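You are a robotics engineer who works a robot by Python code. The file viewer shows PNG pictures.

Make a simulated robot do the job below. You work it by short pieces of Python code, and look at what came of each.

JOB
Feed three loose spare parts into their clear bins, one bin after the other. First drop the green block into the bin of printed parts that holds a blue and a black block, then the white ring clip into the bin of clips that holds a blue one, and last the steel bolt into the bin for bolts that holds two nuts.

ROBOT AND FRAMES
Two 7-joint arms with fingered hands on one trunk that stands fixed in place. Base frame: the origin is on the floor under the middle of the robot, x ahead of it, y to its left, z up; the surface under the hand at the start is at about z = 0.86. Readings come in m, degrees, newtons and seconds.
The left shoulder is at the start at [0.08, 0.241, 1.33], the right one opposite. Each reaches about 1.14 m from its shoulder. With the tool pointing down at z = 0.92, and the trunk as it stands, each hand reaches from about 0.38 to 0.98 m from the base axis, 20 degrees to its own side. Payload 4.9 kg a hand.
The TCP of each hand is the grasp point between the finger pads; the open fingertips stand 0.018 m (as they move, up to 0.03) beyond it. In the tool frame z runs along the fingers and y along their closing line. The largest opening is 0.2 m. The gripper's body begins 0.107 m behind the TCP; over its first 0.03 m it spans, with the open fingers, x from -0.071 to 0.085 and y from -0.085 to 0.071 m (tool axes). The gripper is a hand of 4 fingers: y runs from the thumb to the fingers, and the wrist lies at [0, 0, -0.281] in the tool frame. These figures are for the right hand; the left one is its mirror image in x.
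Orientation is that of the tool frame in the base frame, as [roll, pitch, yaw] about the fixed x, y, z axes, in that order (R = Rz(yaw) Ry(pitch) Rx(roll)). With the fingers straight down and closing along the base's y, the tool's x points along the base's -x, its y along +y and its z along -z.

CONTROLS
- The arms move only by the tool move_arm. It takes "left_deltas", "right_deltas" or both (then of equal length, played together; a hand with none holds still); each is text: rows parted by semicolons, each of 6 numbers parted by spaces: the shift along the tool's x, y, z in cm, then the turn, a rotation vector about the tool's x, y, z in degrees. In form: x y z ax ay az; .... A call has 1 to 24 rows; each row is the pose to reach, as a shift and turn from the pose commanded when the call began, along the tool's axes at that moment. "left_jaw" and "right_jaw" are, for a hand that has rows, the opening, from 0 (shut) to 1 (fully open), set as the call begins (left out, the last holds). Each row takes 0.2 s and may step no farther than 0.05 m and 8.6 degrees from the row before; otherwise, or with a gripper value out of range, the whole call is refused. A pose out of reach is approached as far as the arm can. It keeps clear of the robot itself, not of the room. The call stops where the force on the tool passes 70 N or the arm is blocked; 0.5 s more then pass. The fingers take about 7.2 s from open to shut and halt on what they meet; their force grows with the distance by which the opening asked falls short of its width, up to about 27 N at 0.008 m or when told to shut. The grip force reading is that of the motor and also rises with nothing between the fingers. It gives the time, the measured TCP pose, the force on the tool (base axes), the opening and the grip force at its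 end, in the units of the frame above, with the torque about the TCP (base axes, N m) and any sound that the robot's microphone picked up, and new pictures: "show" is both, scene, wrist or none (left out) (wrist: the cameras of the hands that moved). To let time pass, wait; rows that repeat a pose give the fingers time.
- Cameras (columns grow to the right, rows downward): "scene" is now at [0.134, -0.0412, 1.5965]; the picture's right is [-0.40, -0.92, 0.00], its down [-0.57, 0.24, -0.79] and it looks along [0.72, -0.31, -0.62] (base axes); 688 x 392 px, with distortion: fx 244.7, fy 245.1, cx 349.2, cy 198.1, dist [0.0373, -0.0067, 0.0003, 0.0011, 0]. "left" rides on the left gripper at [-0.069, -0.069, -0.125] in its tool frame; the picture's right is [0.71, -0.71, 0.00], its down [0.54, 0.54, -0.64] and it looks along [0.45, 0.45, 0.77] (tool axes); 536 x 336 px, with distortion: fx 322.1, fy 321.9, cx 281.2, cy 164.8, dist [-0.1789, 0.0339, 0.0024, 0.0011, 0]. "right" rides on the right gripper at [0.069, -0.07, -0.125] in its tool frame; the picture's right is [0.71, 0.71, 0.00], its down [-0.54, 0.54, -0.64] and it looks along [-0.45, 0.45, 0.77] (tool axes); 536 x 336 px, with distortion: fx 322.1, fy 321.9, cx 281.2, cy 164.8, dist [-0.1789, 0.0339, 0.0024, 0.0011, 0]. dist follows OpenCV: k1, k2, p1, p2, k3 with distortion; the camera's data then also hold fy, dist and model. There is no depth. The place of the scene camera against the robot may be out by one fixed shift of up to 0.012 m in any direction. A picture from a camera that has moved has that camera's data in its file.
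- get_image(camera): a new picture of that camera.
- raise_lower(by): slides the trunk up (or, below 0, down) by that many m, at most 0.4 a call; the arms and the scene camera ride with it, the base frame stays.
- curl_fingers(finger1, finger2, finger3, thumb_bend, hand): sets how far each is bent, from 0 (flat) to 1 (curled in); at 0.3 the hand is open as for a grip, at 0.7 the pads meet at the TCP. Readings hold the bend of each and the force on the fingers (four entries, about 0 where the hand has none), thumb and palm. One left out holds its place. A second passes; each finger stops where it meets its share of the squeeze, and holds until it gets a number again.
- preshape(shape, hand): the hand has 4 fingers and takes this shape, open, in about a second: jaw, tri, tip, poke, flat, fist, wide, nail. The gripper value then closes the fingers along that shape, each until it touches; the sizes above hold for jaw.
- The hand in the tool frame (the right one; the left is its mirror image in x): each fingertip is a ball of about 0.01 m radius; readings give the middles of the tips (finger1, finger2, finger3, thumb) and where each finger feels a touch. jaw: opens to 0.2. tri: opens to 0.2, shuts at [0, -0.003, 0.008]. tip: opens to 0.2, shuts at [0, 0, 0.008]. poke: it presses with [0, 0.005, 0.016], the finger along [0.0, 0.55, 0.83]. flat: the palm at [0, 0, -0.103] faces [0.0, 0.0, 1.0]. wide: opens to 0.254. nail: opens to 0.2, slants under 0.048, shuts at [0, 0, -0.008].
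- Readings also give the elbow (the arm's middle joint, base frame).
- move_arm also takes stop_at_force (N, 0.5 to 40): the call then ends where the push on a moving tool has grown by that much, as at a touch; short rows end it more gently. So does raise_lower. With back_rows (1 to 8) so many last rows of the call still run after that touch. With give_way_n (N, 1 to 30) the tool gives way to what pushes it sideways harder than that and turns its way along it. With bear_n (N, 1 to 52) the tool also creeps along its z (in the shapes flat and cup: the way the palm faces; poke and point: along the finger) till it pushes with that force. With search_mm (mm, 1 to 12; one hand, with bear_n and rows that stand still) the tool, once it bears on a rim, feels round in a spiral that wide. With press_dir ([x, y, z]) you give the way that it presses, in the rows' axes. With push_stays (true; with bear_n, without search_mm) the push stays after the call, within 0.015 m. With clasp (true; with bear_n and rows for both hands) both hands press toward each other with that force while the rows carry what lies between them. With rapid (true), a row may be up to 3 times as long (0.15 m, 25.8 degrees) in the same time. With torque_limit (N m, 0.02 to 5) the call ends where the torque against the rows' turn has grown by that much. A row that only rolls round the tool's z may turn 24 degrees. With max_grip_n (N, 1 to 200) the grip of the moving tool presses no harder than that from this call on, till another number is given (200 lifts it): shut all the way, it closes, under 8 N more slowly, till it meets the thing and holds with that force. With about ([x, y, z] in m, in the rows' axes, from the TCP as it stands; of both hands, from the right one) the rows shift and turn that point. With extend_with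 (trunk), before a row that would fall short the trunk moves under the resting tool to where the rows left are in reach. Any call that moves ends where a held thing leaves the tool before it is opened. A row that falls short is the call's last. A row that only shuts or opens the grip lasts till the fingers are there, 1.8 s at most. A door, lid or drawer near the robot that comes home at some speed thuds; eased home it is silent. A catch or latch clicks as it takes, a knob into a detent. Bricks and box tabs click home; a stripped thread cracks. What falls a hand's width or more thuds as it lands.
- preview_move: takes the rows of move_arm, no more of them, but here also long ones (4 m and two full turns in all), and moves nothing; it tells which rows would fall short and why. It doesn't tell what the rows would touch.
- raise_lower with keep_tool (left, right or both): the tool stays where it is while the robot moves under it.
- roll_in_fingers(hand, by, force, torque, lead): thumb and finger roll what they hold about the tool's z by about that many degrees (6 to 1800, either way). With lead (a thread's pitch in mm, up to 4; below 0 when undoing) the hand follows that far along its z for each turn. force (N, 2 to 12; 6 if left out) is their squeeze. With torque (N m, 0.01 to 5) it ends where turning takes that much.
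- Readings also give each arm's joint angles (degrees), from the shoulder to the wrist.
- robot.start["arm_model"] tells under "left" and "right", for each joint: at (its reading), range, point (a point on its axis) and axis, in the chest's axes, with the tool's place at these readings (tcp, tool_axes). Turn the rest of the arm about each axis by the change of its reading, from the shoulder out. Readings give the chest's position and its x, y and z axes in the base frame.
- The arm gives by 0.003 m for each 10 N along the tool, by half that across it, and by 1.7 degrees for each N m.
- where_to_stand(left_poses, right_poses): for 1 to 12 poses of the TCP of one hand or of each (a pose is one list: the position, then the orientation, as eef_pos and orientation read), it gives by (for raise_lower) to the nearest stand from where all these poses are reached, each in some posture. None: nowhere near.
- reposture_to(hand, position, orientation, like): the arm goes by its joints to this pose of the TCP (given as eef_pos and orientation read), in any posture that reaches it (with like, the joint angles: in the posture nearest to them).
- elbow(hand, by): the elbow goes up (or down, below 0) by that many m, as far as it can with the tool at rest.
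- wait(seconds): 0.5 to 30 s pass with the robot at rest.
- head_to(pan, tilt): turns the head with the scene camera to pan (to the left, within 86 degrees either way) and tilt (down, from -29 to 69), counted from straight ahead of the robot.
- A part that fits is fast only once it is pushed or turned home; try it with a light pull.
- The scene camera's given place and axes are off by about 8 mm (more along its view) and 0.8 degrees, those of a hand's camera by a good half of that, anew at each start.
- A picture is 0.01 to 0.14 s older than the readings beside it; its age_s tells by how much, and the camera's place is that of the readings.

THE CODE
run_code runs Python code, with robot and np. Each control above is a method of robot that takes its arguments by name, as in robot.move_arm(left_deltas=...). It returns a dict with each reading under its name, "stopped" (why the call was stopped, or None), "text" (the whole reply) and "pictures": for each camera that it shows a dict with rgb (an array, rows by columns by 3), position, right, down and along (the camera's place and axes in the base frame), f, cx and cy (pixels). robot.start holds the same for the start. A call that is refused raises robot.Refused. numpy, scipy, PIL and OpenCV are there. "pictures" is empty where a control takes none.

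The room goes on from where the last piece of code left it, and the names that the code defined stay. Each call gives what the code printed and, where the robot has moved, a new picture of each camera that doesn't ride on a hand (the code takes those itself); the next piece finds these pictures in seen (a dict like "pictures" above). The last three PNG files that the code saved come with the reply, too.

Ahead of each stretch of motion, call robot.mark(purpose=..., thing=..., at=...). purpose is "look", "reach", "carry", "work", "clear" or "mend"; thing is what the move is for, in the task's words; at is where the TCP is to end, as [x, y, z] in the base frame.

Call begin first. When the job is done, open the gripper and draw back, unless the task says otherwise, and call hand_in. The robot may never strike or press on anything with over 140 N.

Request:
begin()

```text
The code runs in /workdir/runs/start0.
time: 0.0
left_eef_pos: [0.51, 0.5142, 1.157]
left_orientation: [180.0, -0.1, 180.0]
left_contact_force: [-1.1, -0.6, -1.1]
left_moment: [-0.01, 0.0, 0.0]
left_width: 0.1997
left_grip_force: 0.0
left_shape: jaw
left_bend: [0.3, 0.3, 0.3, 0.3]
left_finger forces: [0.1, 0.0, 0.0, 0.0, 0.0, 0.0]
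left_fingertips: [[-0.1101, -0.0001, 0.0077], [0.0007, 0.1098, 0.0077], [0.1099, -0.0001, 0.008], [0.0, -0.1102, 0.0078]]
left_joint angles: [-22.9, 94.3, 77.9, 118.0, -99.3, -98.6, -6.3]
left_elbow: [0.508, 0.1047, 1.3741]
right_eef_pos: [0.6458, -0.4937, 1.1987]
right_orientation: [-179.9, 0.0, 180.0]
right_contact_force: [0.1, 0.3, -1.0]
right_moment: [-0.02, -0.03, 0.03]
right_width: 0.2001
right_grip_force: 0.1
right_shape: jaw
right_bend: [0.3, 0.3, 0.3, 0.3]
right_finger forces: [0.0, 0.1, 0.0, 0.1, 0.0, 0.0]
right_fingertips: [[0.109, 0.0, 0.0086], [0.0002, 0.1083, 0.0083], [-0.1093, -0.0004, 0.0078], [-0.0005, -0.1103, 0.0083]]
right_joint angles: [-23.0, 100.9, 81.1, 97.1, 78.2, 97.3, 14.3]
right_elbow: [0.4968, -0.1045, 1.4185]
trunk travel left (down, up): [-0.348, 0.492]
chest position: [0.006, 0.0013, 1.3294]
chest axes: [[1.0, 0.0, -0.0052], [0.0, 1.0, 0.0], [0.0052, 0.0, 1.0]]
head pan, tilt: [-23.3, 37.7]
at 0 s; pictures: scene
```

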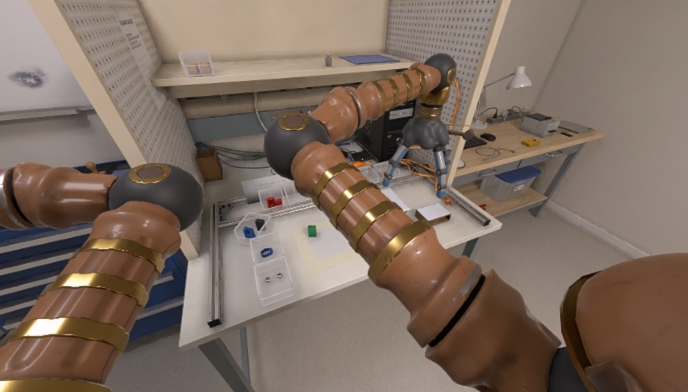

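```python
from PIL import Image
import cv2
print(robot.start.keys())
print(robot.start['arm_model'])
def save(p,name,scale=2,crop=None):
    im=Image.fromarray(p['rgb'].astype('uint8'))
    if crop: im=im.crop(crop)
    im=im.resize((int(im.width*scale),int(im.height*scale)),Image.LANCZOS); im.save(name)
P={}
for c in ['scene','left','right']:
    r=robot.get_image(camera=c)
    P[c]=r['pictures'][c]
    print(c,{k:v for k,v in P[c].items() if k!='rgb'})
save(P['scene'],'s.png',5,(190,140,510,340));save(P['left'],'l.png');save(P['right'],'r.png')
```

```text
dict_keys(['stopped', 'text', 'time', 'left_eef_pos', 'left_orientation', 'left_contact_force', 'left_moment', 'left_width', 'left_grip_force', 'left_shape', 'left_bend', 'left_finger forces', 'left_fingertips', 'left_joint angles', 'left_elbow', 'right_eef_pos', 'right_orientation', 'right_contact_force', 'right_moment', 'right_width', 'right_grip_force', 'right_shape', 'right_bend', 'right_finger forces', 'right_fingertips', 'right_joint angles', 'right_elbow', 'trunk travel left (down, up)', 'chest position', 'chest axes', 'head pan, tilt', 'pictures', 'arm_model'])
{'left': {'at': [-22.89, 94.27, 77.92, 118.03, -99.29, -98.61, -6.28], 'range': [[-107.0, 107.0], [-66.0, 124.0], [-147.0, 147.0], [2.0, 147.0], [-164.0, 164.0], [-115.0, 115.0], [-172.0, 172.0]], 'point': [[0.0725, 0.2409, 0.1108], [0.0731, 0.2409, 0.0005], [0.1963, 0.1889, 0.0112], [0.4989, 0.105, 0.0447], [0.525, 0.2383, 0.0713], [0.4943, 0.5141, 0.1131], [0.495, 0.5141, 0.0431]], 'axis': [[-0.0052, 0.0, 1.0], [-0.389, -0.9212, -0.002], [-0.9183, 0.3879, -0.0792], [-0.1535, -0.1645, 0.9744], [0.1095, -0.9828, -0.1487], [0.994, 0.1093, 0.0094], [-0.0094, 0.0, 1.0]], 'slides': [False, False, False, False, False, False, False], 'tcp': [0.497, 0.5141,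 -0.1676], 'tool_axes': [[-1.0, 0.0, -0.0094], [0.0, 1.0, 0.0], [0.0094, 0.0, -1.0]]}, 'right': {'at': [-22.98, 100.89, 81.06, 97.1, 78.25, 97.3, 14.27], 'range': [[-107.0, 107.0], [-66.0, 124.0], [-147.0, 147.0], [2.0, 147.0], [-164.0, 164.0], [-115.0, 115.0], [-172.0, 172.0]], 'point': [[0.0725, -0.241, 0.1108], [0.0731, -0.241, 0.0005], [0.1942, -0.1895, 0.0265], [0.4918, -0.1077, 0.0935], [0.5629, -0.2236, 0.1193], [0.6312, -0.4934, 0.1556], [0.6319, -0.4934, 0.0856]], 'axis': [[0.0052, 0.0, -1.0], [0.3904, -0.9207, 0.002], [0.9031, 0.3833, 0.1936], [0.2375, -0.0702, -0.9689], [0.2434, -0.9613, 0.1293], [0.9691, 0.2467, 0.0094], [0.0097, 0.0002, -1.0]], 'slides': [False, False, False, False, False, False, False], 'tcp': [0.6339, -0.4934, -0.1251], 'tool_axes': [[-1.0, -0.0002, -0.0097], [-0.0002, 1.0, 0.0002], [0.0097, 0.0002, -1.0]]}}
scene {'position': array([ 0.134 , -0.0412,  1.5965]), 'right': array([-0.3951, -0.9186,  0.0021]), 'down': array([-0.566 ,  0.2416, -0.7882]), 'along': array([ 0.7236, -0.3126, -0.6154]), 'f': 244.7, 'cx': 349.2, 'cy': 198.1, 'fy': 245.1, 'dist': array([ 0.0373, -0.0067,  0.0003,  0.0011,  0.    ]), 'model': 'radial', 'age_s': 0.021}
left {'position': array([0.5785, 0.4453, 1.2834]), 'right': array([-7.065e-01, -7.077e-01,  5.000e-04]), 'down': array([-0.5424,  0.5421,  0.6418]), 'along': array([-0.4545,  0.4532, -0.7668]), 'f': 322.1, 'cx': 281.2, 'cy': 164.8, 'fy': 321.9, 'dist': array([-0.1789,  0.0339,  0.0024,  0.0011,  0.    ]), 'model': 'radial', 'age_s': 0.044}
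right {'position': array([ 0.578 , -0.5619,  1.3238]), 'right': array([-0.7064,  0.7078, -0.0012]), 'down': array([0.542 , 0.5421, 0.6421]), 'along': array([ 0.4551,  0.453 , -0.7666]), 'f': 322.1, 'cx': 281.2, 'cy': 164.8, 'fy': 321.9, 'dist': array([-0.1789,  0.0339,  0.0024,  0.0011,  0.    ]), 'model': 'radial', 'age_s': 0.05}
at 0 s; pictures: s.png, l.png, r.png
```

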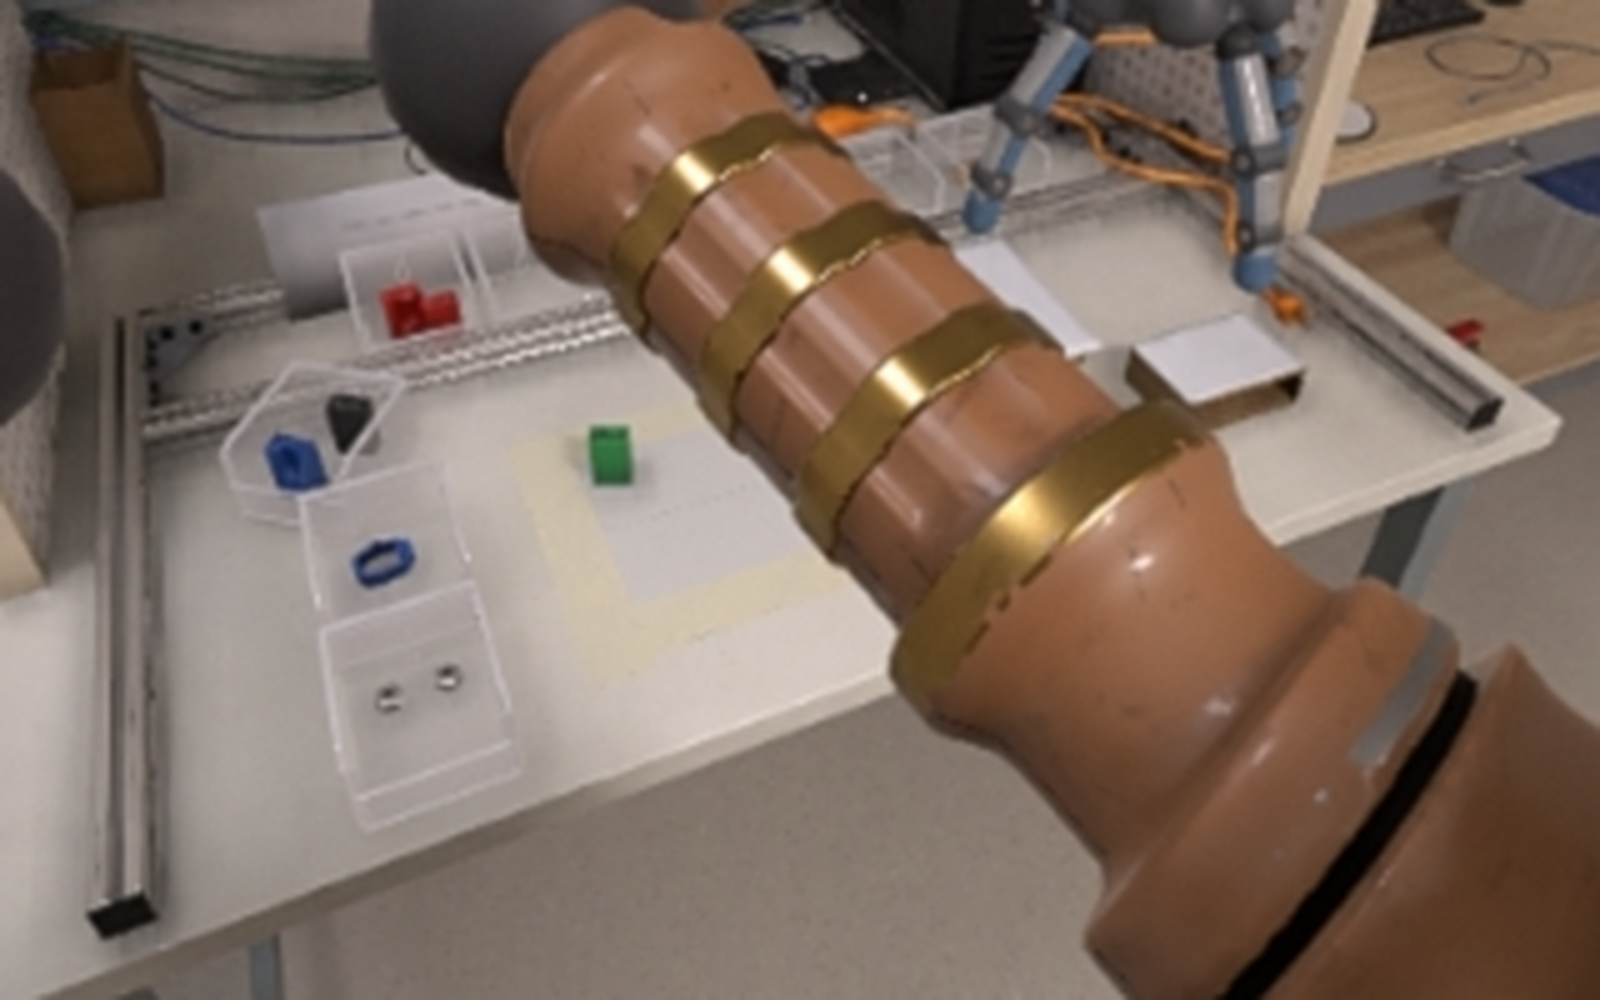

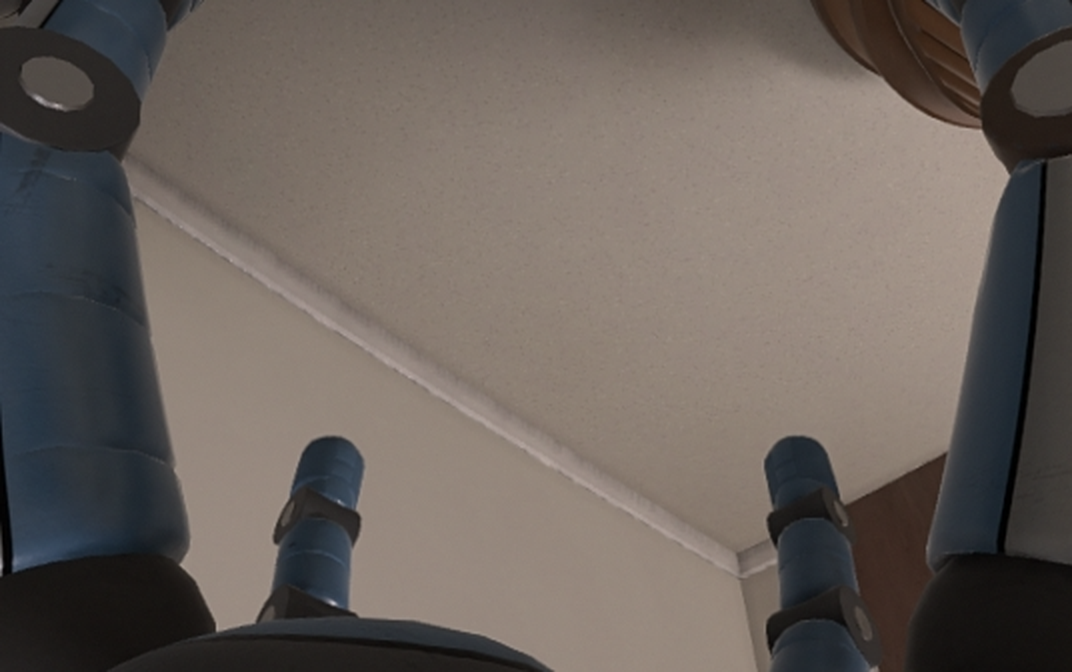

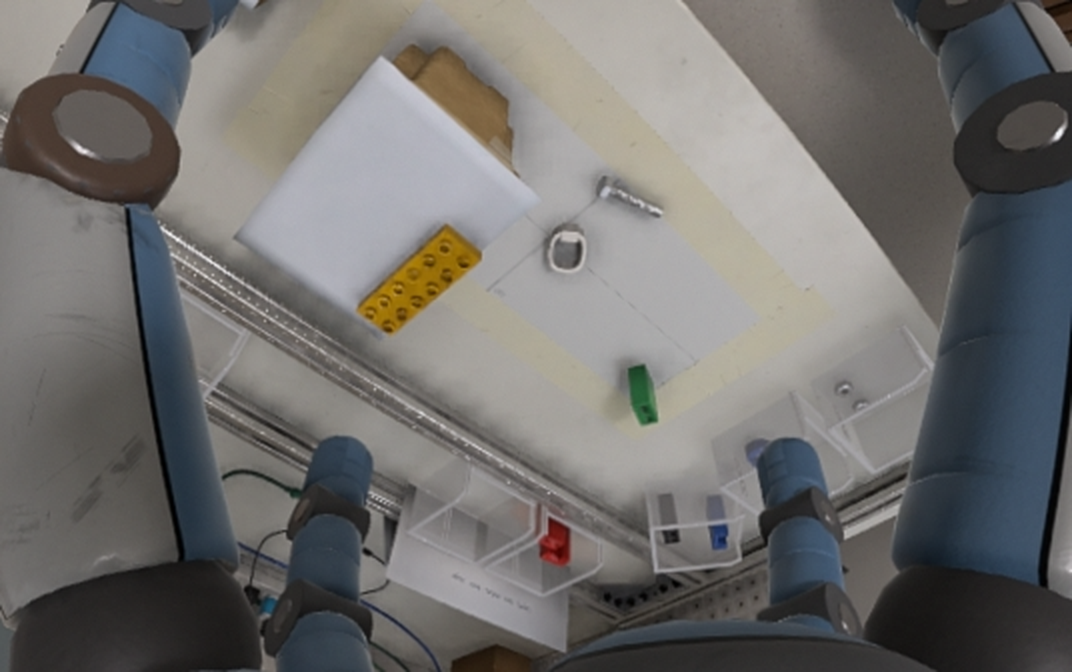

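```python
def KD(p):
    K=np.array([[p['f'],0,p['cx']],[0,p.get('fy',p['f']),p['cy']],[0,0,1.]]); return K,np.array(p['dist'],float)
def Rc(p): return np.stack([p['right'],p['down'],p['along']],1)
def ray(p,u,v):
    K,D=KD(p)
    x=cv2.undistortPointsIter(np.array([[[u,v]]],float),K,D,None,None,(3,100,1e-9))[0,0]
    d=Rc(p)@np.array([x[0],x[1],1.]); return np.array(p['position'],float),d/np.linalg.norm(d)
def onz(p,u,v,z):
    o,d=ray(p,u,v); return o+d*(z-o[2])/d[2]
def tri(*obs):
    A=np.zeros((3,3));b=np.zeros(3);rs=[ray(*o) for o in obs]
    for o,d in rs:
        M=np.eye(3)-np.outer(d,d);A+=M;b+=M@o
    X=np.linalg.solve(A,b)
    return X,[round(float(np.linalg.norm(np.cross(X-o,d))),4) for o,d in rs]
def proj(p,X):
    K,D=KD(p); X=np.atleast_2d(np.array(X,float))
    Xc=(X-p['position'])@Rc(p)
    return cv2.projectPoints(Xc,np.zeros(3),np.zeros(3),K,D)[0][:,0]
def ortho(p,x0,x1,y0,y1,z,res=0.0005):
    xs=np.arange(x1,x0,-res); ys=np.arange(y1,y0,-res)
    XX,YY=np.meshgrid(xs,ys,indexing='ij')
    uv=proj(p,np.stack([XX.ravel(),YY.ravel(),np.full(XX.size,z)],1)).astype('float32')
    im=cv2.remap(p['rgb'].astype('uint8'),uv[:,0].reshape(XX.shape),uv[:,1].reshape(XX.shape),cv2.INTER_CUBIC)
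    im=np.ascontiguousarray(im)
    st=0.05 if res>=0.0004 else 0.02
    for x in np.arange(np.ceil(x0/st)*st,x1,st):
        r=int((x1-x)/res); cv2.line(im,(0,r),(15,r),(255,0,0),1); cv2.putText(im,'%.2f'%x,(16,r+4),0,0.45,(255,0,0),1)
        for y in np.arange(np.ceil(y0/st)*st,y1,st):
            cv2.circle(im,(int((y1-y)/res),r),1,(255,0,0),-1)
    for y in np.arange(np.ceil(y0/st)*st,y1,st):
        c=int((y1-y)/res); cv2.line(im,(c,0),(c,15),(255,0,0),1); cv2.putText(im,'%.2f'%y,(c-20,28),0,0.45,(255,0,0),1)
    return im
np.set_printoptions(precision=4,suppress=True)
S0=P['scene'];R0=P['right']
sc=lambda u,v:(S0,190+(u+.5)/5-.5,140+(v+.5)/5-.5)
rc=lambda u,v:(R0,(u+.5)/2-.5,(v+.5)/2-.5)
print('green',tri(sc(610,455),rc(642,395)))
print('nut',tri(sc(448,678),rc(843,388)))
print('nut',tri(sc(388,698),rc(861,406)))
print('blue',tri(sc(296,461),rc(717,522)))
print('black',tri(sc(350,420),rc(668,520)))
print('mat corner',tri(sc(636,604),rc(760,322)))
print('tape corner',tri(sc(598,682),rc(812,290)))
for n,uv in dict(ring=(567,250),bh=(603,187),bt=(662,213)).items(): print(n,onz(*rc(*uv),0.865))
Image.fromarray(ortho(R0,0.35,1.0,-0.7,0.25,0.86,0.0007)).save('o1.png')
Image.fromarray(ortho(S0,0.35,1.0,-0.7,0.25,0.86,0.0007)).save('o2.png')
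save(R0,'r.png',6,(230,60,480,310))
```

```text
green (array([ 0.8479, -0.1812,  0.8735]), [0.0013, 0.0013])
nut (array([ 0.7008, -0.02  ,  0.8564]), [0.001, 0.001])
nut (array([0.7   , 0.0203, 0.8574]), [0.0005, 0.0005])
blue (array([0.9262, 0.0521, 0.8832]), [0.0023, 0.0023])
black (array([0.9667, 0.0076, 0.8782]), [0.0001, 0.0001])
mat corner (array([ 0.7144, -0.1591,  0.8523]), [0.0027, 0.0027])
tape corner (array([ 0.6709, -0.1214,  0.8219]), [0.0075, 0.0075])
ring [ 0.7855 -0.3507  0.865 ]
bh [ 0.7235 -0.3727  0.865 ]
bt [ 0.7053 -0.3217  0.865 ]
at 0 s; pictures: o1.png, o2.png, r.png
```

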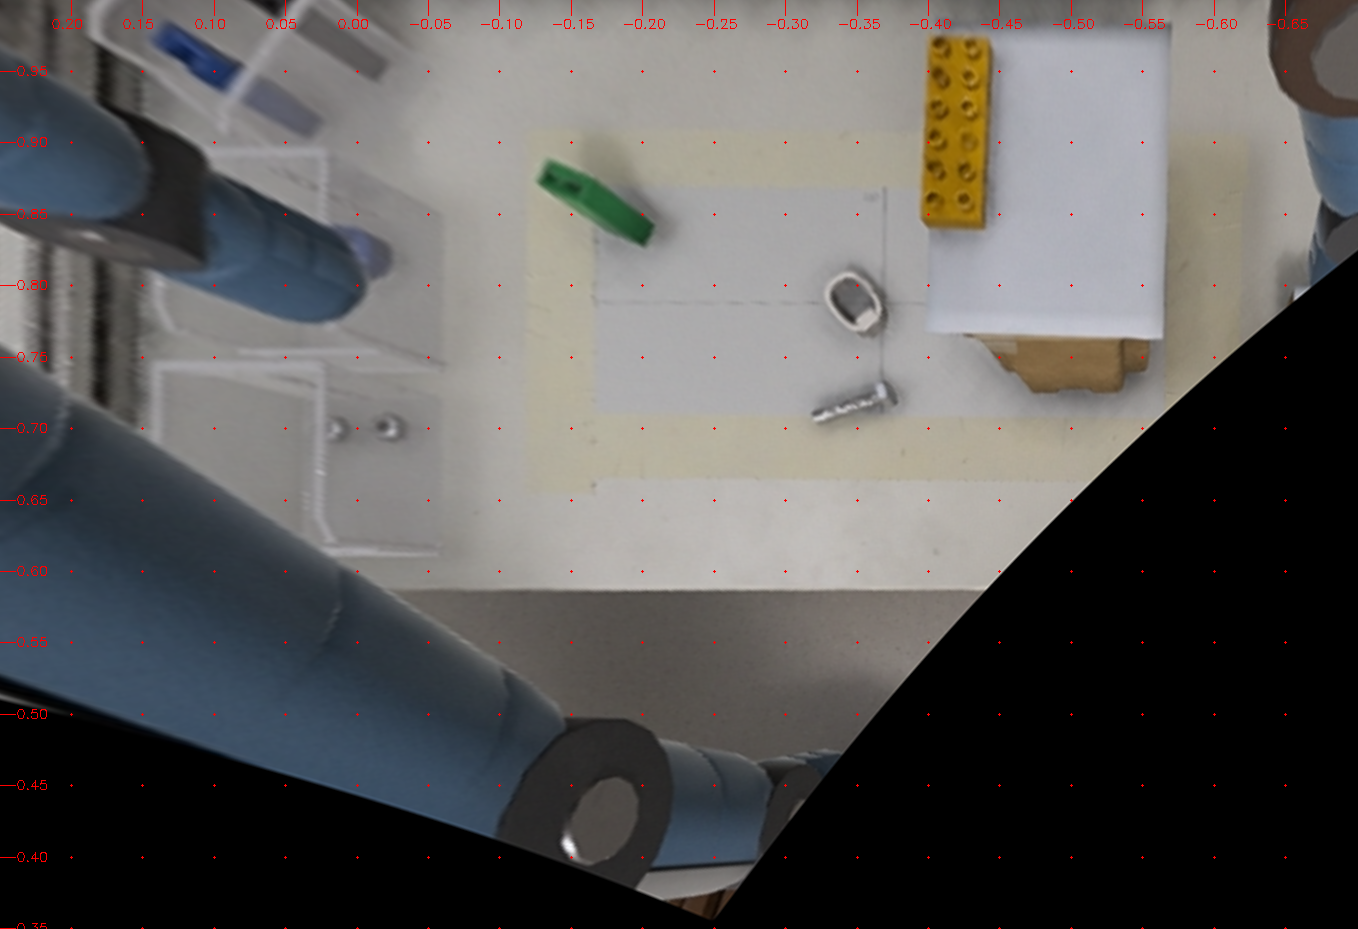

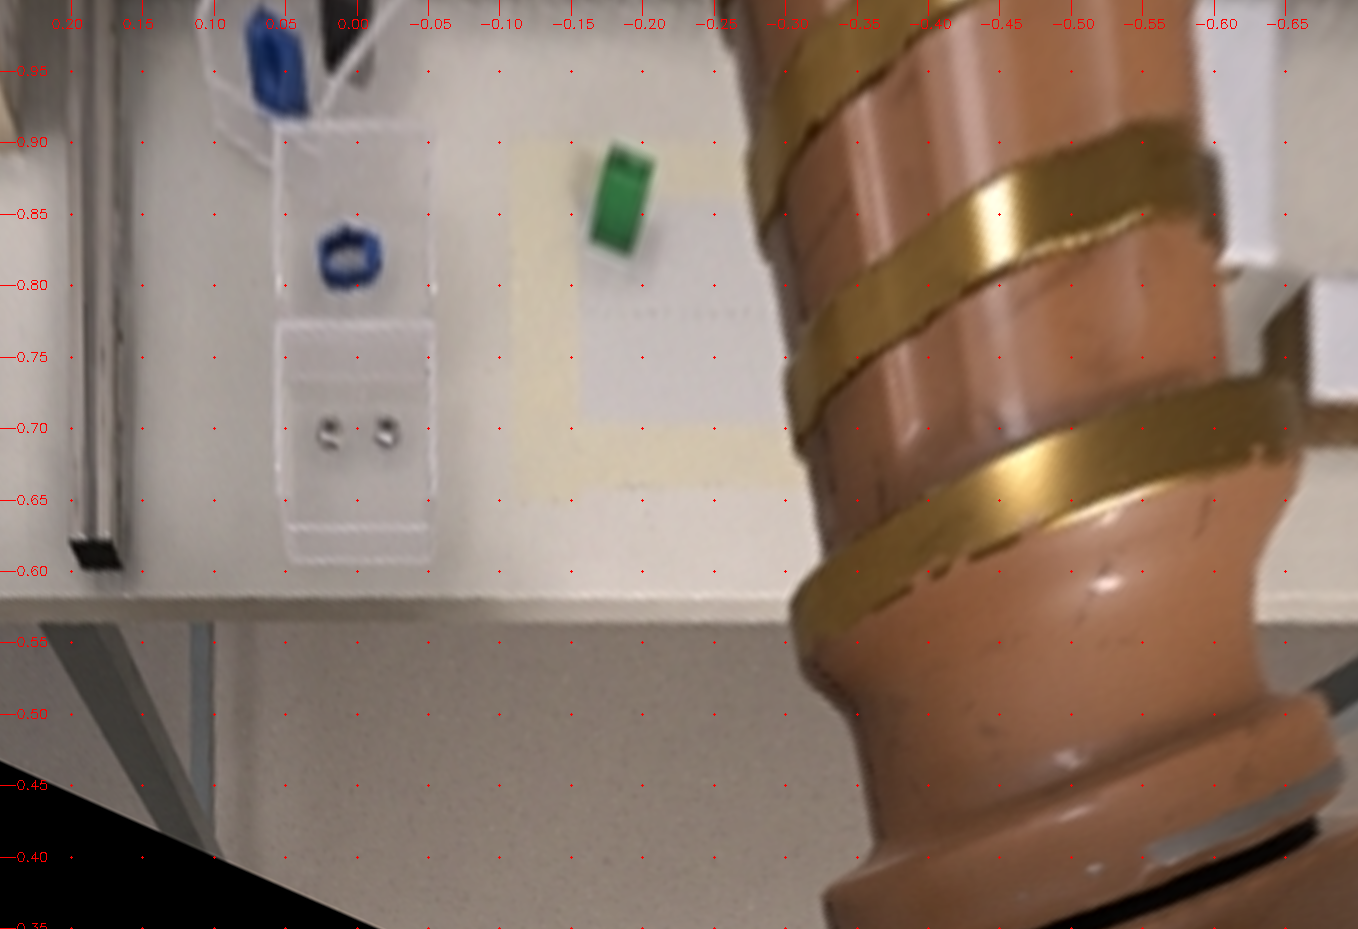

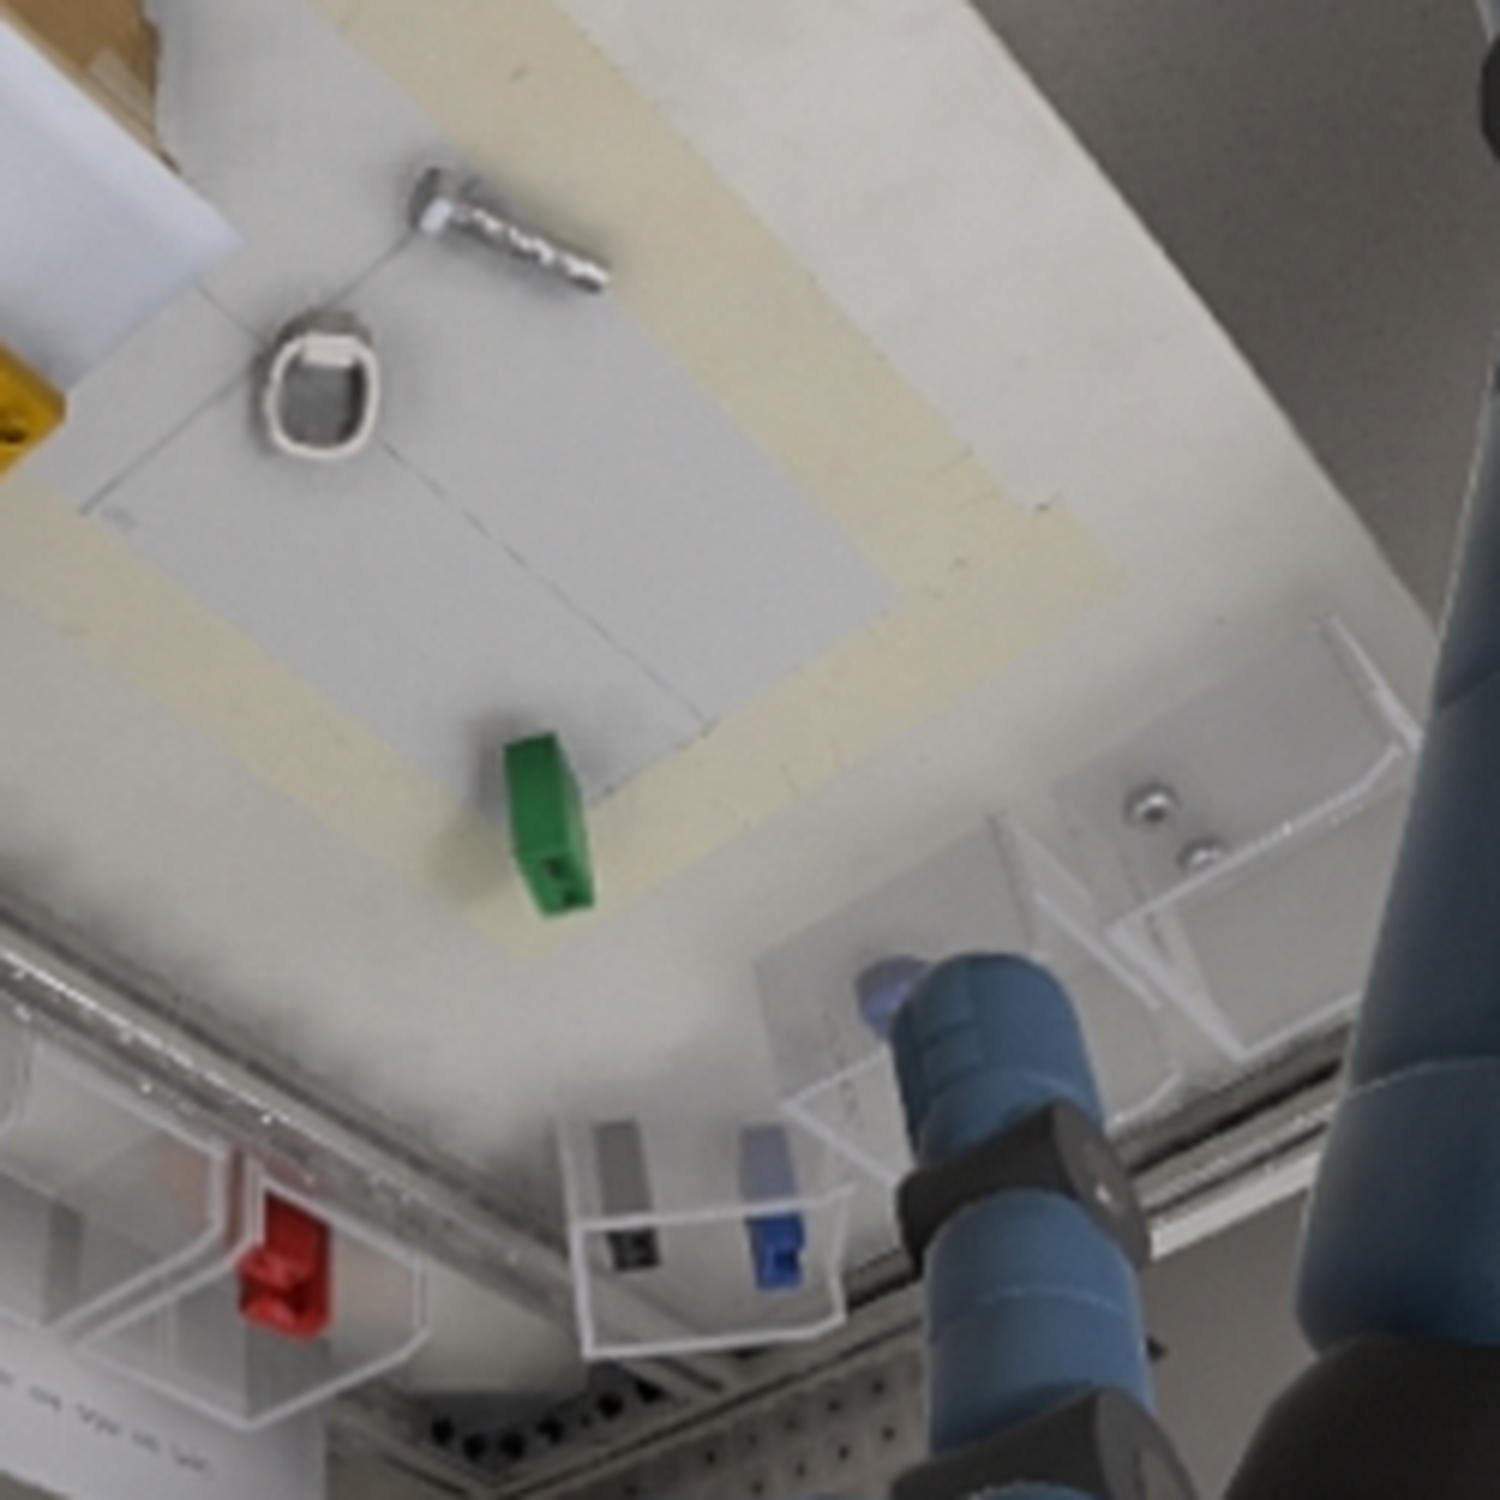

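```python
def grid(p,name,crop,scale,step=10):
    im=Image.fromarray(p['rgb'].astype('uint8')).crop(crop)
    im=np.array(im.resize((im.width*scale,im.height*scale),Image.BICUBIC))
    for u in range((crop[0]//step+1)*step,crop[2],step):
        c=int((u-crop[0]+.5)*scale); cv2.line(im,(c,0),(c,10),(255,0,0),1); cv2.putText(im,str(u),(c-14,24),0,0.45,(255,0,0),1)
        for v in range((crop[1]//step+1)*step,crop[3],step):
            cv2.circle(im,(c,int((v-crop[1]+.5)*scale)),1,(255,0,0),-1)
    for v in range((crop[1]//step+1)*step,crop[3],step):
        c=int((v-crop[1]+.5)*scale); cv2.line(im,(0,c),(10,c),(255,0,0),1); cv2.putText(im,str(v),(12,c+4),0,0.45,(255,0,0),1)
    Image.fromarray(im).save(name)
def avg(cam,n=6):
    ps=[robot.get_image(camera=cam)['pictures'][cam] for _ in range(n)]
    p=dict(ps[-1]); p['rgb']=np.mean([q['rgb'].astype(float) for q in ps],0).round().astype('uint8'); return p
S0=avg('scene');R0=avg('right')
grid(S0,'a.png',(225,195,325,265),14)
grid(R0,'b.png',(300,170,410,300),10)
grid(S0,'c.png',(0,0,688,392),2,50)
```

```text
at 0 s; pictures: a.png, b.png, c.png
```

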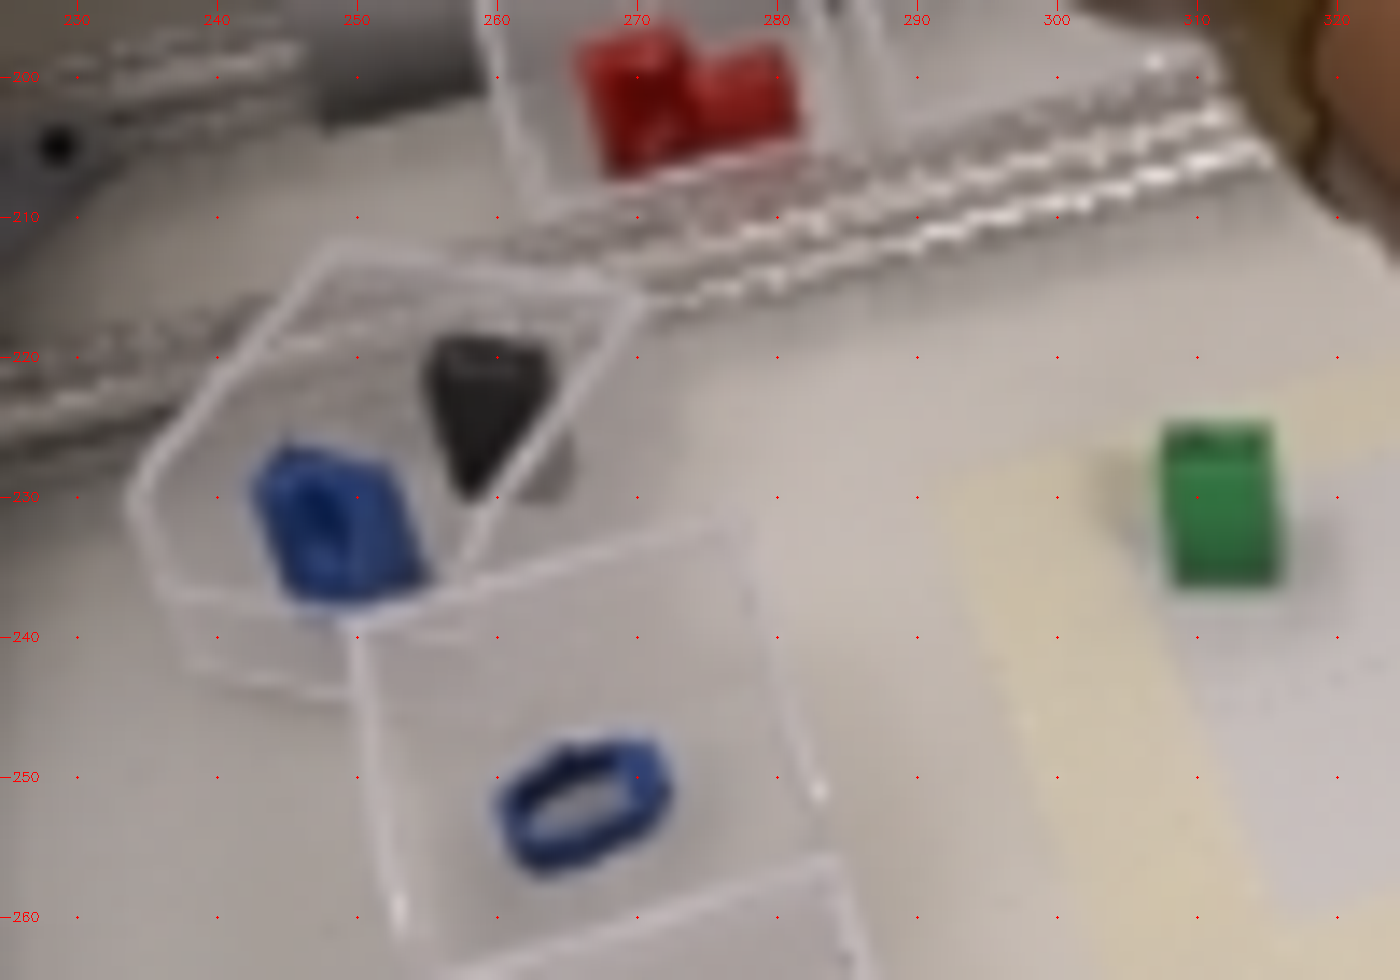

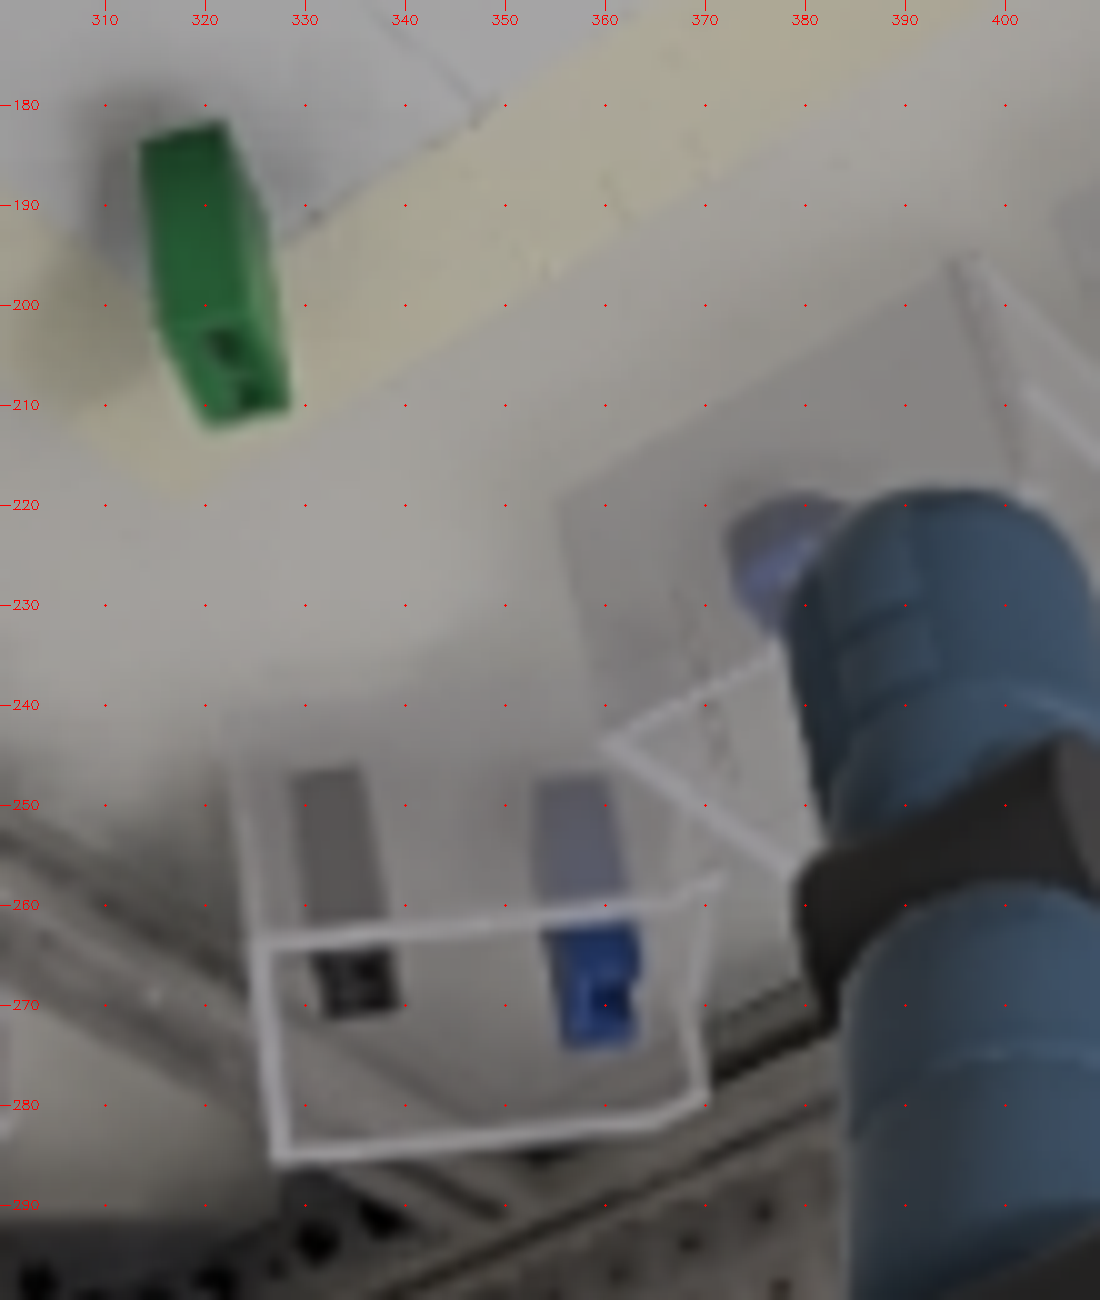

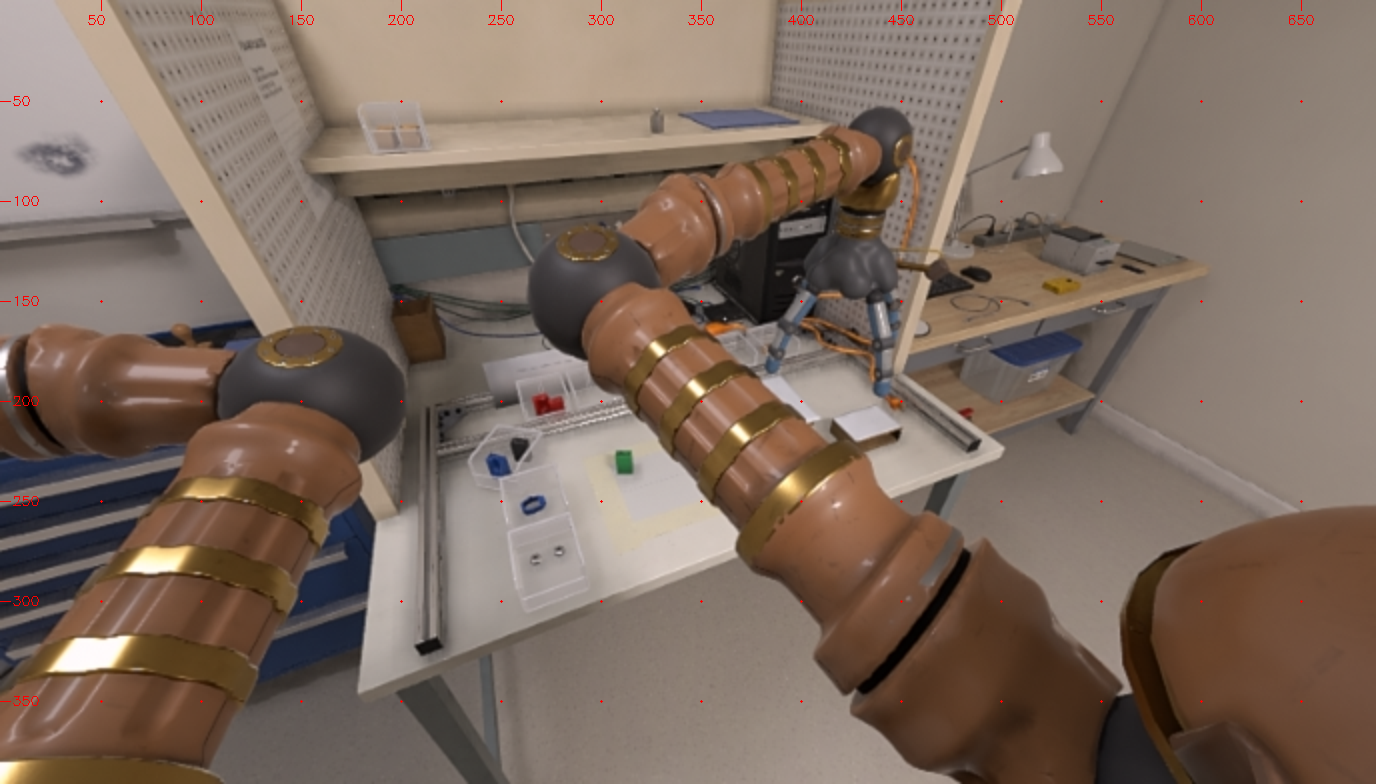

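```python
T=lambda a,b:tri((S0,*a),(R0,*b))
print('g top near-right',T((315.4,527.6-300),(324,200.5)))
print('g top near-left',T((307.5,227.8),(328.5,210.3)))
print('g top far-left',T((307.5,224.8),(320.3,212.6)))
print('g top far-right',T((315.2,224.6),(315.3,202)))
print('g bot near-right',T((316,236.4),(322,181.4)))
print('bin1 back right',T((270,215.8),(325.8,263.8)))
print('bin1 back left',T((248.4,212.6),(327.6,285.3)))
print('bin1 front left top',T((234,229.5),(365,281.8)))
print('bin1 front left lip',T((236.6,236.6),(369.7,279.3)))
print('bin2 back right',T((277.2,231.8),(360.5,243.8)))
print('black top',T((259.3,219.8),(335.2,267.5)))
print('blue top',T((247.5,228.8),(359.3,270)))
print('post',onz(S0,188,259,0.855),onz(S0,199,256,0.855))
def ony(p,u,v,y):
    o,d=ray(p,u,v); return o+d*(y-o[1])/d[1]
yw=onz(S0,199,256,0.855)[1]
print('shelf',ony(S0,151,80,yw),ony(S0,155,87,yw),ony(S0,162,63,yw))
print('table corners',onz(S0,179,346,0.855),onz(S0,501,223,0.855), onz(S0,450,186,0.855))
from scipy.spatial.transform import Rotation as Rot
AM=robot.start['arm_model']['right']
def fk(q,st):
    Tm=np.eye(4);pts=[]
    for i in range(7):
        a=np.array(AM['axis'][i]);a=a/np.linalg.norm(a);p=np.array(AM['point'][i])
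        pts.append((Tm@np.r_[p,1])[:3])
        R=Rot.from_rotvec(a*np.radians(q[i]-AM['at'][i])).as_matrix()
        M=np.eye(4);M[:3,:3]=R;M[:3,3]=p-R@p;Tm=Tm@M
    C=np.array(st['chest axes']).T;c=np.array(st['chest position'])
    tcp=(Tm@np.r_[AM['tcp'],1])[:3]
    return np.array(pts)@C.T+c, C@tcp+c, C@Tm[:3,:3]@np.array(AM['tool_axes']).T
print(fk(robot.start['right_joint angles'],robot.start))
```

```text
g top near-right (array([ 0.8316, -0.1943,  0.9014]), [0.0021, 0.0021])
g top near-left (array([ 0.8442, -0.1654,  0.8999]), [0.0019, 0.0019])
g top far-left (array([ 0.8612, -0.1703,  0.8989]), [0.0014, 0.0014])
g top far-right (array([ 0.8493, -0.1994,  0.8986]), [0.0007, 0.0007])
g bot near-right (array([ 0.8317, -0.1932,  0.8493]), [0.0007, 0.0007])
bin1 back right (array([ 0.957 , -0.0398,  0.9143]), [0.0009, 0.0009])
bin1 back left (array([1.0159, 0.0398, 0.9136]), [0.0021, 0.0021])
bin1 front left top (array([0.9428, 0.1016, 0.9088]), [0.004, 0.004])
bin1 front left lip (array([0.9207, 0.0985, 0.9021]), [0.0137, 0.0137])
bin2 back right (array([ 0.8526, -0.0501,  0.9169]), [0.0024, 0.0024])
black top (array([0.9628, 0.0043, 0.9028]), [0.0006, 0.0006])
blue top (array([0.9267, 0.0533, 0.9047]), [0.0014, 0.0014])
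post [0.905  0.2731 0.855 ] [0.9041 0.2372 0.855 ]
shelf [1.3404 0.2372 1.3684] [1.3498 0.2372 1.3424] [1.6446 0.2372 1.3764]
table corners [0.5861 0.2703 0.855 ] [ 0.5894 -0.9504  0.855 ] [ 0.8935 -0.9426  0.855 ]
(array([[ 0.0791, -0.2397,  1.4398],
       [ 0.0791, -0.2397,  1.3295],
       [ 0.2003, -0.1882,  1.3549],
       [ 0.4982, -0.1063,  1.4204],
       [ 0.5695, -0.2221,  1.4457],
       [ 0.6381, -0.4919,  1.4815],
       [ 0.6384, -0.4919,  1.4115]]), array([ 0.6391, -0.4918,  1.2008]), array([[-1.0001, -0.    ,  0.0036],
       [-0.    ,  1.    ,  0.0007],
       [-0.0036,  0.0007, -1.0001]]))
at 0 s; pictures: none, as the robot has not moved
```

```python
from scipy.spatial.transform import Slerp
from scipy.special import comb
ST=robot.start
def pose(st=None):
    st=st or ST
    return np.array(st['right_eef_pos'],float),Rot.from_euler('xyz',st['right_orientation'],degrees=True)
def ori(yang,tilt=0,tdir=0):
    # yang: heading of tool y in base; fingers lean by tilt toward heading tdir
    R=Rot.from_euler('z',yang-90,degrees=True)*Rot.from_matrix(np.diag([-1.,1,-1]))
    t=np.radians(tdir); ax=np.array([np.sin(t),-np.cos(t),0])
    return Rot.from_rotvec(ax*np.radians(tilt))*R
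def plan(ctrl,R1,n=None,vmax=0.04,wmax=7.5,rspan=(0,1),start=None):
    p0,Ra=start or pose()
    C=np.array([p0]+[np.array(c,float) for c in ctrl]);k=len(C)-1
    t=np.linspace(0,1,400)
    B=sum(comb(k,i)*(t**i*(1-t)**(k-i))[:,None]*C[i] for i in range(k+1))
    s=np.r_[0,np.cumsum(np.linalg.norm(np.diff(B,axis=0),axis=1))]+t*1e-9;s/=s[-1]
    sl=Slerp([0,1],Rot.concatenate([Ra,R1]))
    for m in range(n or 2,25):
        tau=(np.arange(m)+.5)/m; v=np.minimum(1,np.minimum(tau,1-tau)/0.3); u=np.r_[0,np.cumsum(v)/v.sum()]
        Ps=np.stack([np.interp(u,s,B[:,j]) for j in range(3)],1)
        Rs=sl(np.clip((u-rspan[0])/(rspan[1]-rspan[0]),0,1))
        if np.linalg.norm(np.diff(Ps,axis=0),axis=1).max()<=vmax and np.degrees((Rs[:-1].inv()*Rs[1:]).magnitude()).max()<=wmax: break
    return Ps[1:],Rs[1:]
def rows(Ps,Rs):
    p0,Ra=pose()
    return '; '.join(' '.join('%.3f'%x for x in np.r_[Ra.inv().apply(p-p0)*100,(Ra.inv()*r).as_rotvec(degrees=True)]) for p,r in zip(Ps,Rs))
def rep(r):
    global ST
    ST=r
    print('\n'.join(l for l in r['text'].split('\n') if not l.startswith('left_')))
    return r
def go(ctrl,R1,n=None,vmax=0.04,wmax=7.5,rspan=(0,1),**kw):
    return rep(robot.move_arm(right_deltas=rows(*plan(ctrl,R1,n,vmax,wmax,rspan)),**kw))
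def pv(lst):
    r=robot.preview_move(right_deltas=rows([np.array(p) for p,_ in lst],[r for _,r in lst])); print(r['text'])
G=np.array([0.8466,-0.1824,0.89])
pv([(G+[0,0,.1],ori(68)),(G,ori(68)),(G+[0,0,.1],ori(68)),([0.93,0.02,0.99],ori(50,17,45)),([0.945,0.029,0.895],ori(50,17,45)),([0.93,0.02,0.99],ori(50,17,45)),
    ([0.786,-0.35,0.98],ori(120)),([0.786,-0.35,0.865],ori(120)),([0.786,-0.35,0.98],ori(120)),([0.78,0,0.97],ori(90)),([0.78,0,0.92],ori(90)),([0.715,-0.345,0.98],ori(20)),([0.715,-0.345,0.865],ori(20)),([0.66,0,0.98],ori(20)),([0.66,0,0.9],ori(20))])
for uv in [(270,214.5),(290,210),(310,205.5),(290,211.5)]:
    print(onz(S0,*uv,0.88),onz(S0,*uv,0.895))
```

```text
every row is in reach
right fingertips at the last pose, as now bent (base frame): [[0.622, 0.103, 0.893], [0.762, 0.038, 0.893], [0.697, -0.101, 0.893], [0.556, -0.037, 0.893]]
[ 1.0056 -0.0413  0.88  ] [ 0.9874 -0.0413  0.895 ]
[ 1.0012 -0.1277  0.88  ] [ 0.983  -0.1259  0.895 ]
[ 0.9965 -0.2185  0.88  ] [ 0.9784 -0.2148  0.895 ]
[ 0.9911 -0.1255  0.88  ] [ 0.9731 -0.1237  0.895 ]
at 0 s; pictures: scene
```

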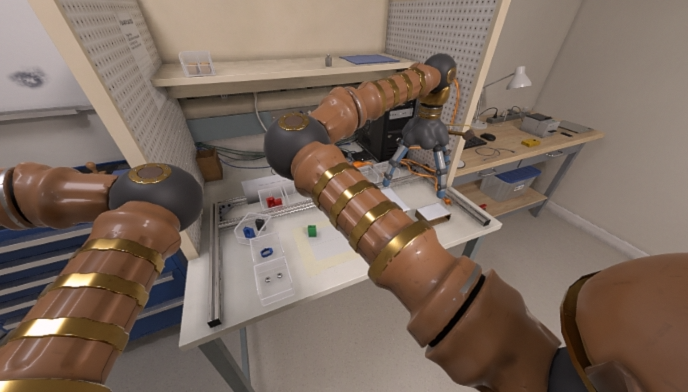

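```python
robot.mark(purpose='reach',thing='green block',at=[0.8466,-0.1824,0.892])
rep(robot.preshape(shape='tip',hand='right'))
r=go([[0.83,-0.21,1.12],[0.8466,-0.1824,0.975]],ori(68),n=18,right_jaw=0.32)
R1=avg('right');S1=avg('scene')
grid(R1,'a.png',(0,0,536,336),3,20)
```

```text
time: 0.9
right_eef_pos: [0.646, -0.4924, 1.1977]
right_orientation: [-179.9, -0.1, 180.0]
right_contact_force: [-0.1, 0.1, 0.0]
right_moment: [-0.04, 0.0, 0.03]
right_width: 0.2001
right_grip_force: 0.0
right_shape: tip
right_bend: [0.0, 0.3, 0.0, 0.3]
right_finger forces: [0.0, 0.0, 0.0, 0.0, 0.0, 0.0]
right_fingertips: [[0.1438, -0.0002, -0.011], [0.0002, 0.1083, 0.0083], [-0.1438, -0.0002, -0.0111], [-0.0005, -0.1103, 0.0083]]
right_joint angles: [-23.0, 100.9, 81.1, 97.0, 78.2, 97.3, 14.4]
right_elbow: [0.4968, -0.1045, 1.4185]
trunk travel left (down, up): [-0.348, 0.492]
chest position: [0.006, 0.0013, 1.3294]
chest axes: [[1.0, 0.0, -0.0052], [0.0, 1.0, 0.0], [0.0052, 0.0, 1.0]]
head pan, tilt: [-23.3, 37.7]
time: 5.6
right_eef_pos: [0.8471, -0.1829, 0.9778]
right_orientation: [-180.0, 0.1, 158.2]
right_contact_force: [-0.4, 0.2, 0.3]
right_moment: [0.01, -0.02, -0.01]
right_width: 0.0646
right_grip_force: 0.1
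right_shape: tip
right_bend: [0.0, 0.57, 0.0, 0.57]
right_finger forces: [0.0, 0.0, 0.1, 0.1, 0.1, 0.0]
right_fingertips: [[0.1449, 0.0, -0.0128], [0.0003, 0.0423, 0.0074], [-0.1445, 0.0, -0.012], [0.0003, -0.0405, 0.0081]]
right_joint angles: [-36.0, 88.4, 96.8, 66.4, 88.9, 82.8, 81.3]
right_elbow: [0.4665, -0.0121, 1.3121]
right joints allow a turn about the tool's z of: [90.0, -250.0]
trunk travel left (down, up): [-0.348, 0.492]
chest position: [0.0067, 0.0014, 1.3293]
chest axes: [[1.0, 0.0, -0.0055], [0.0, 1.0, -0.001], [0.0055, 0.001, 1.0]]
head pan, tilt: [-23.3, 37.7]
at 6 s; pictures: scene, a.png
```

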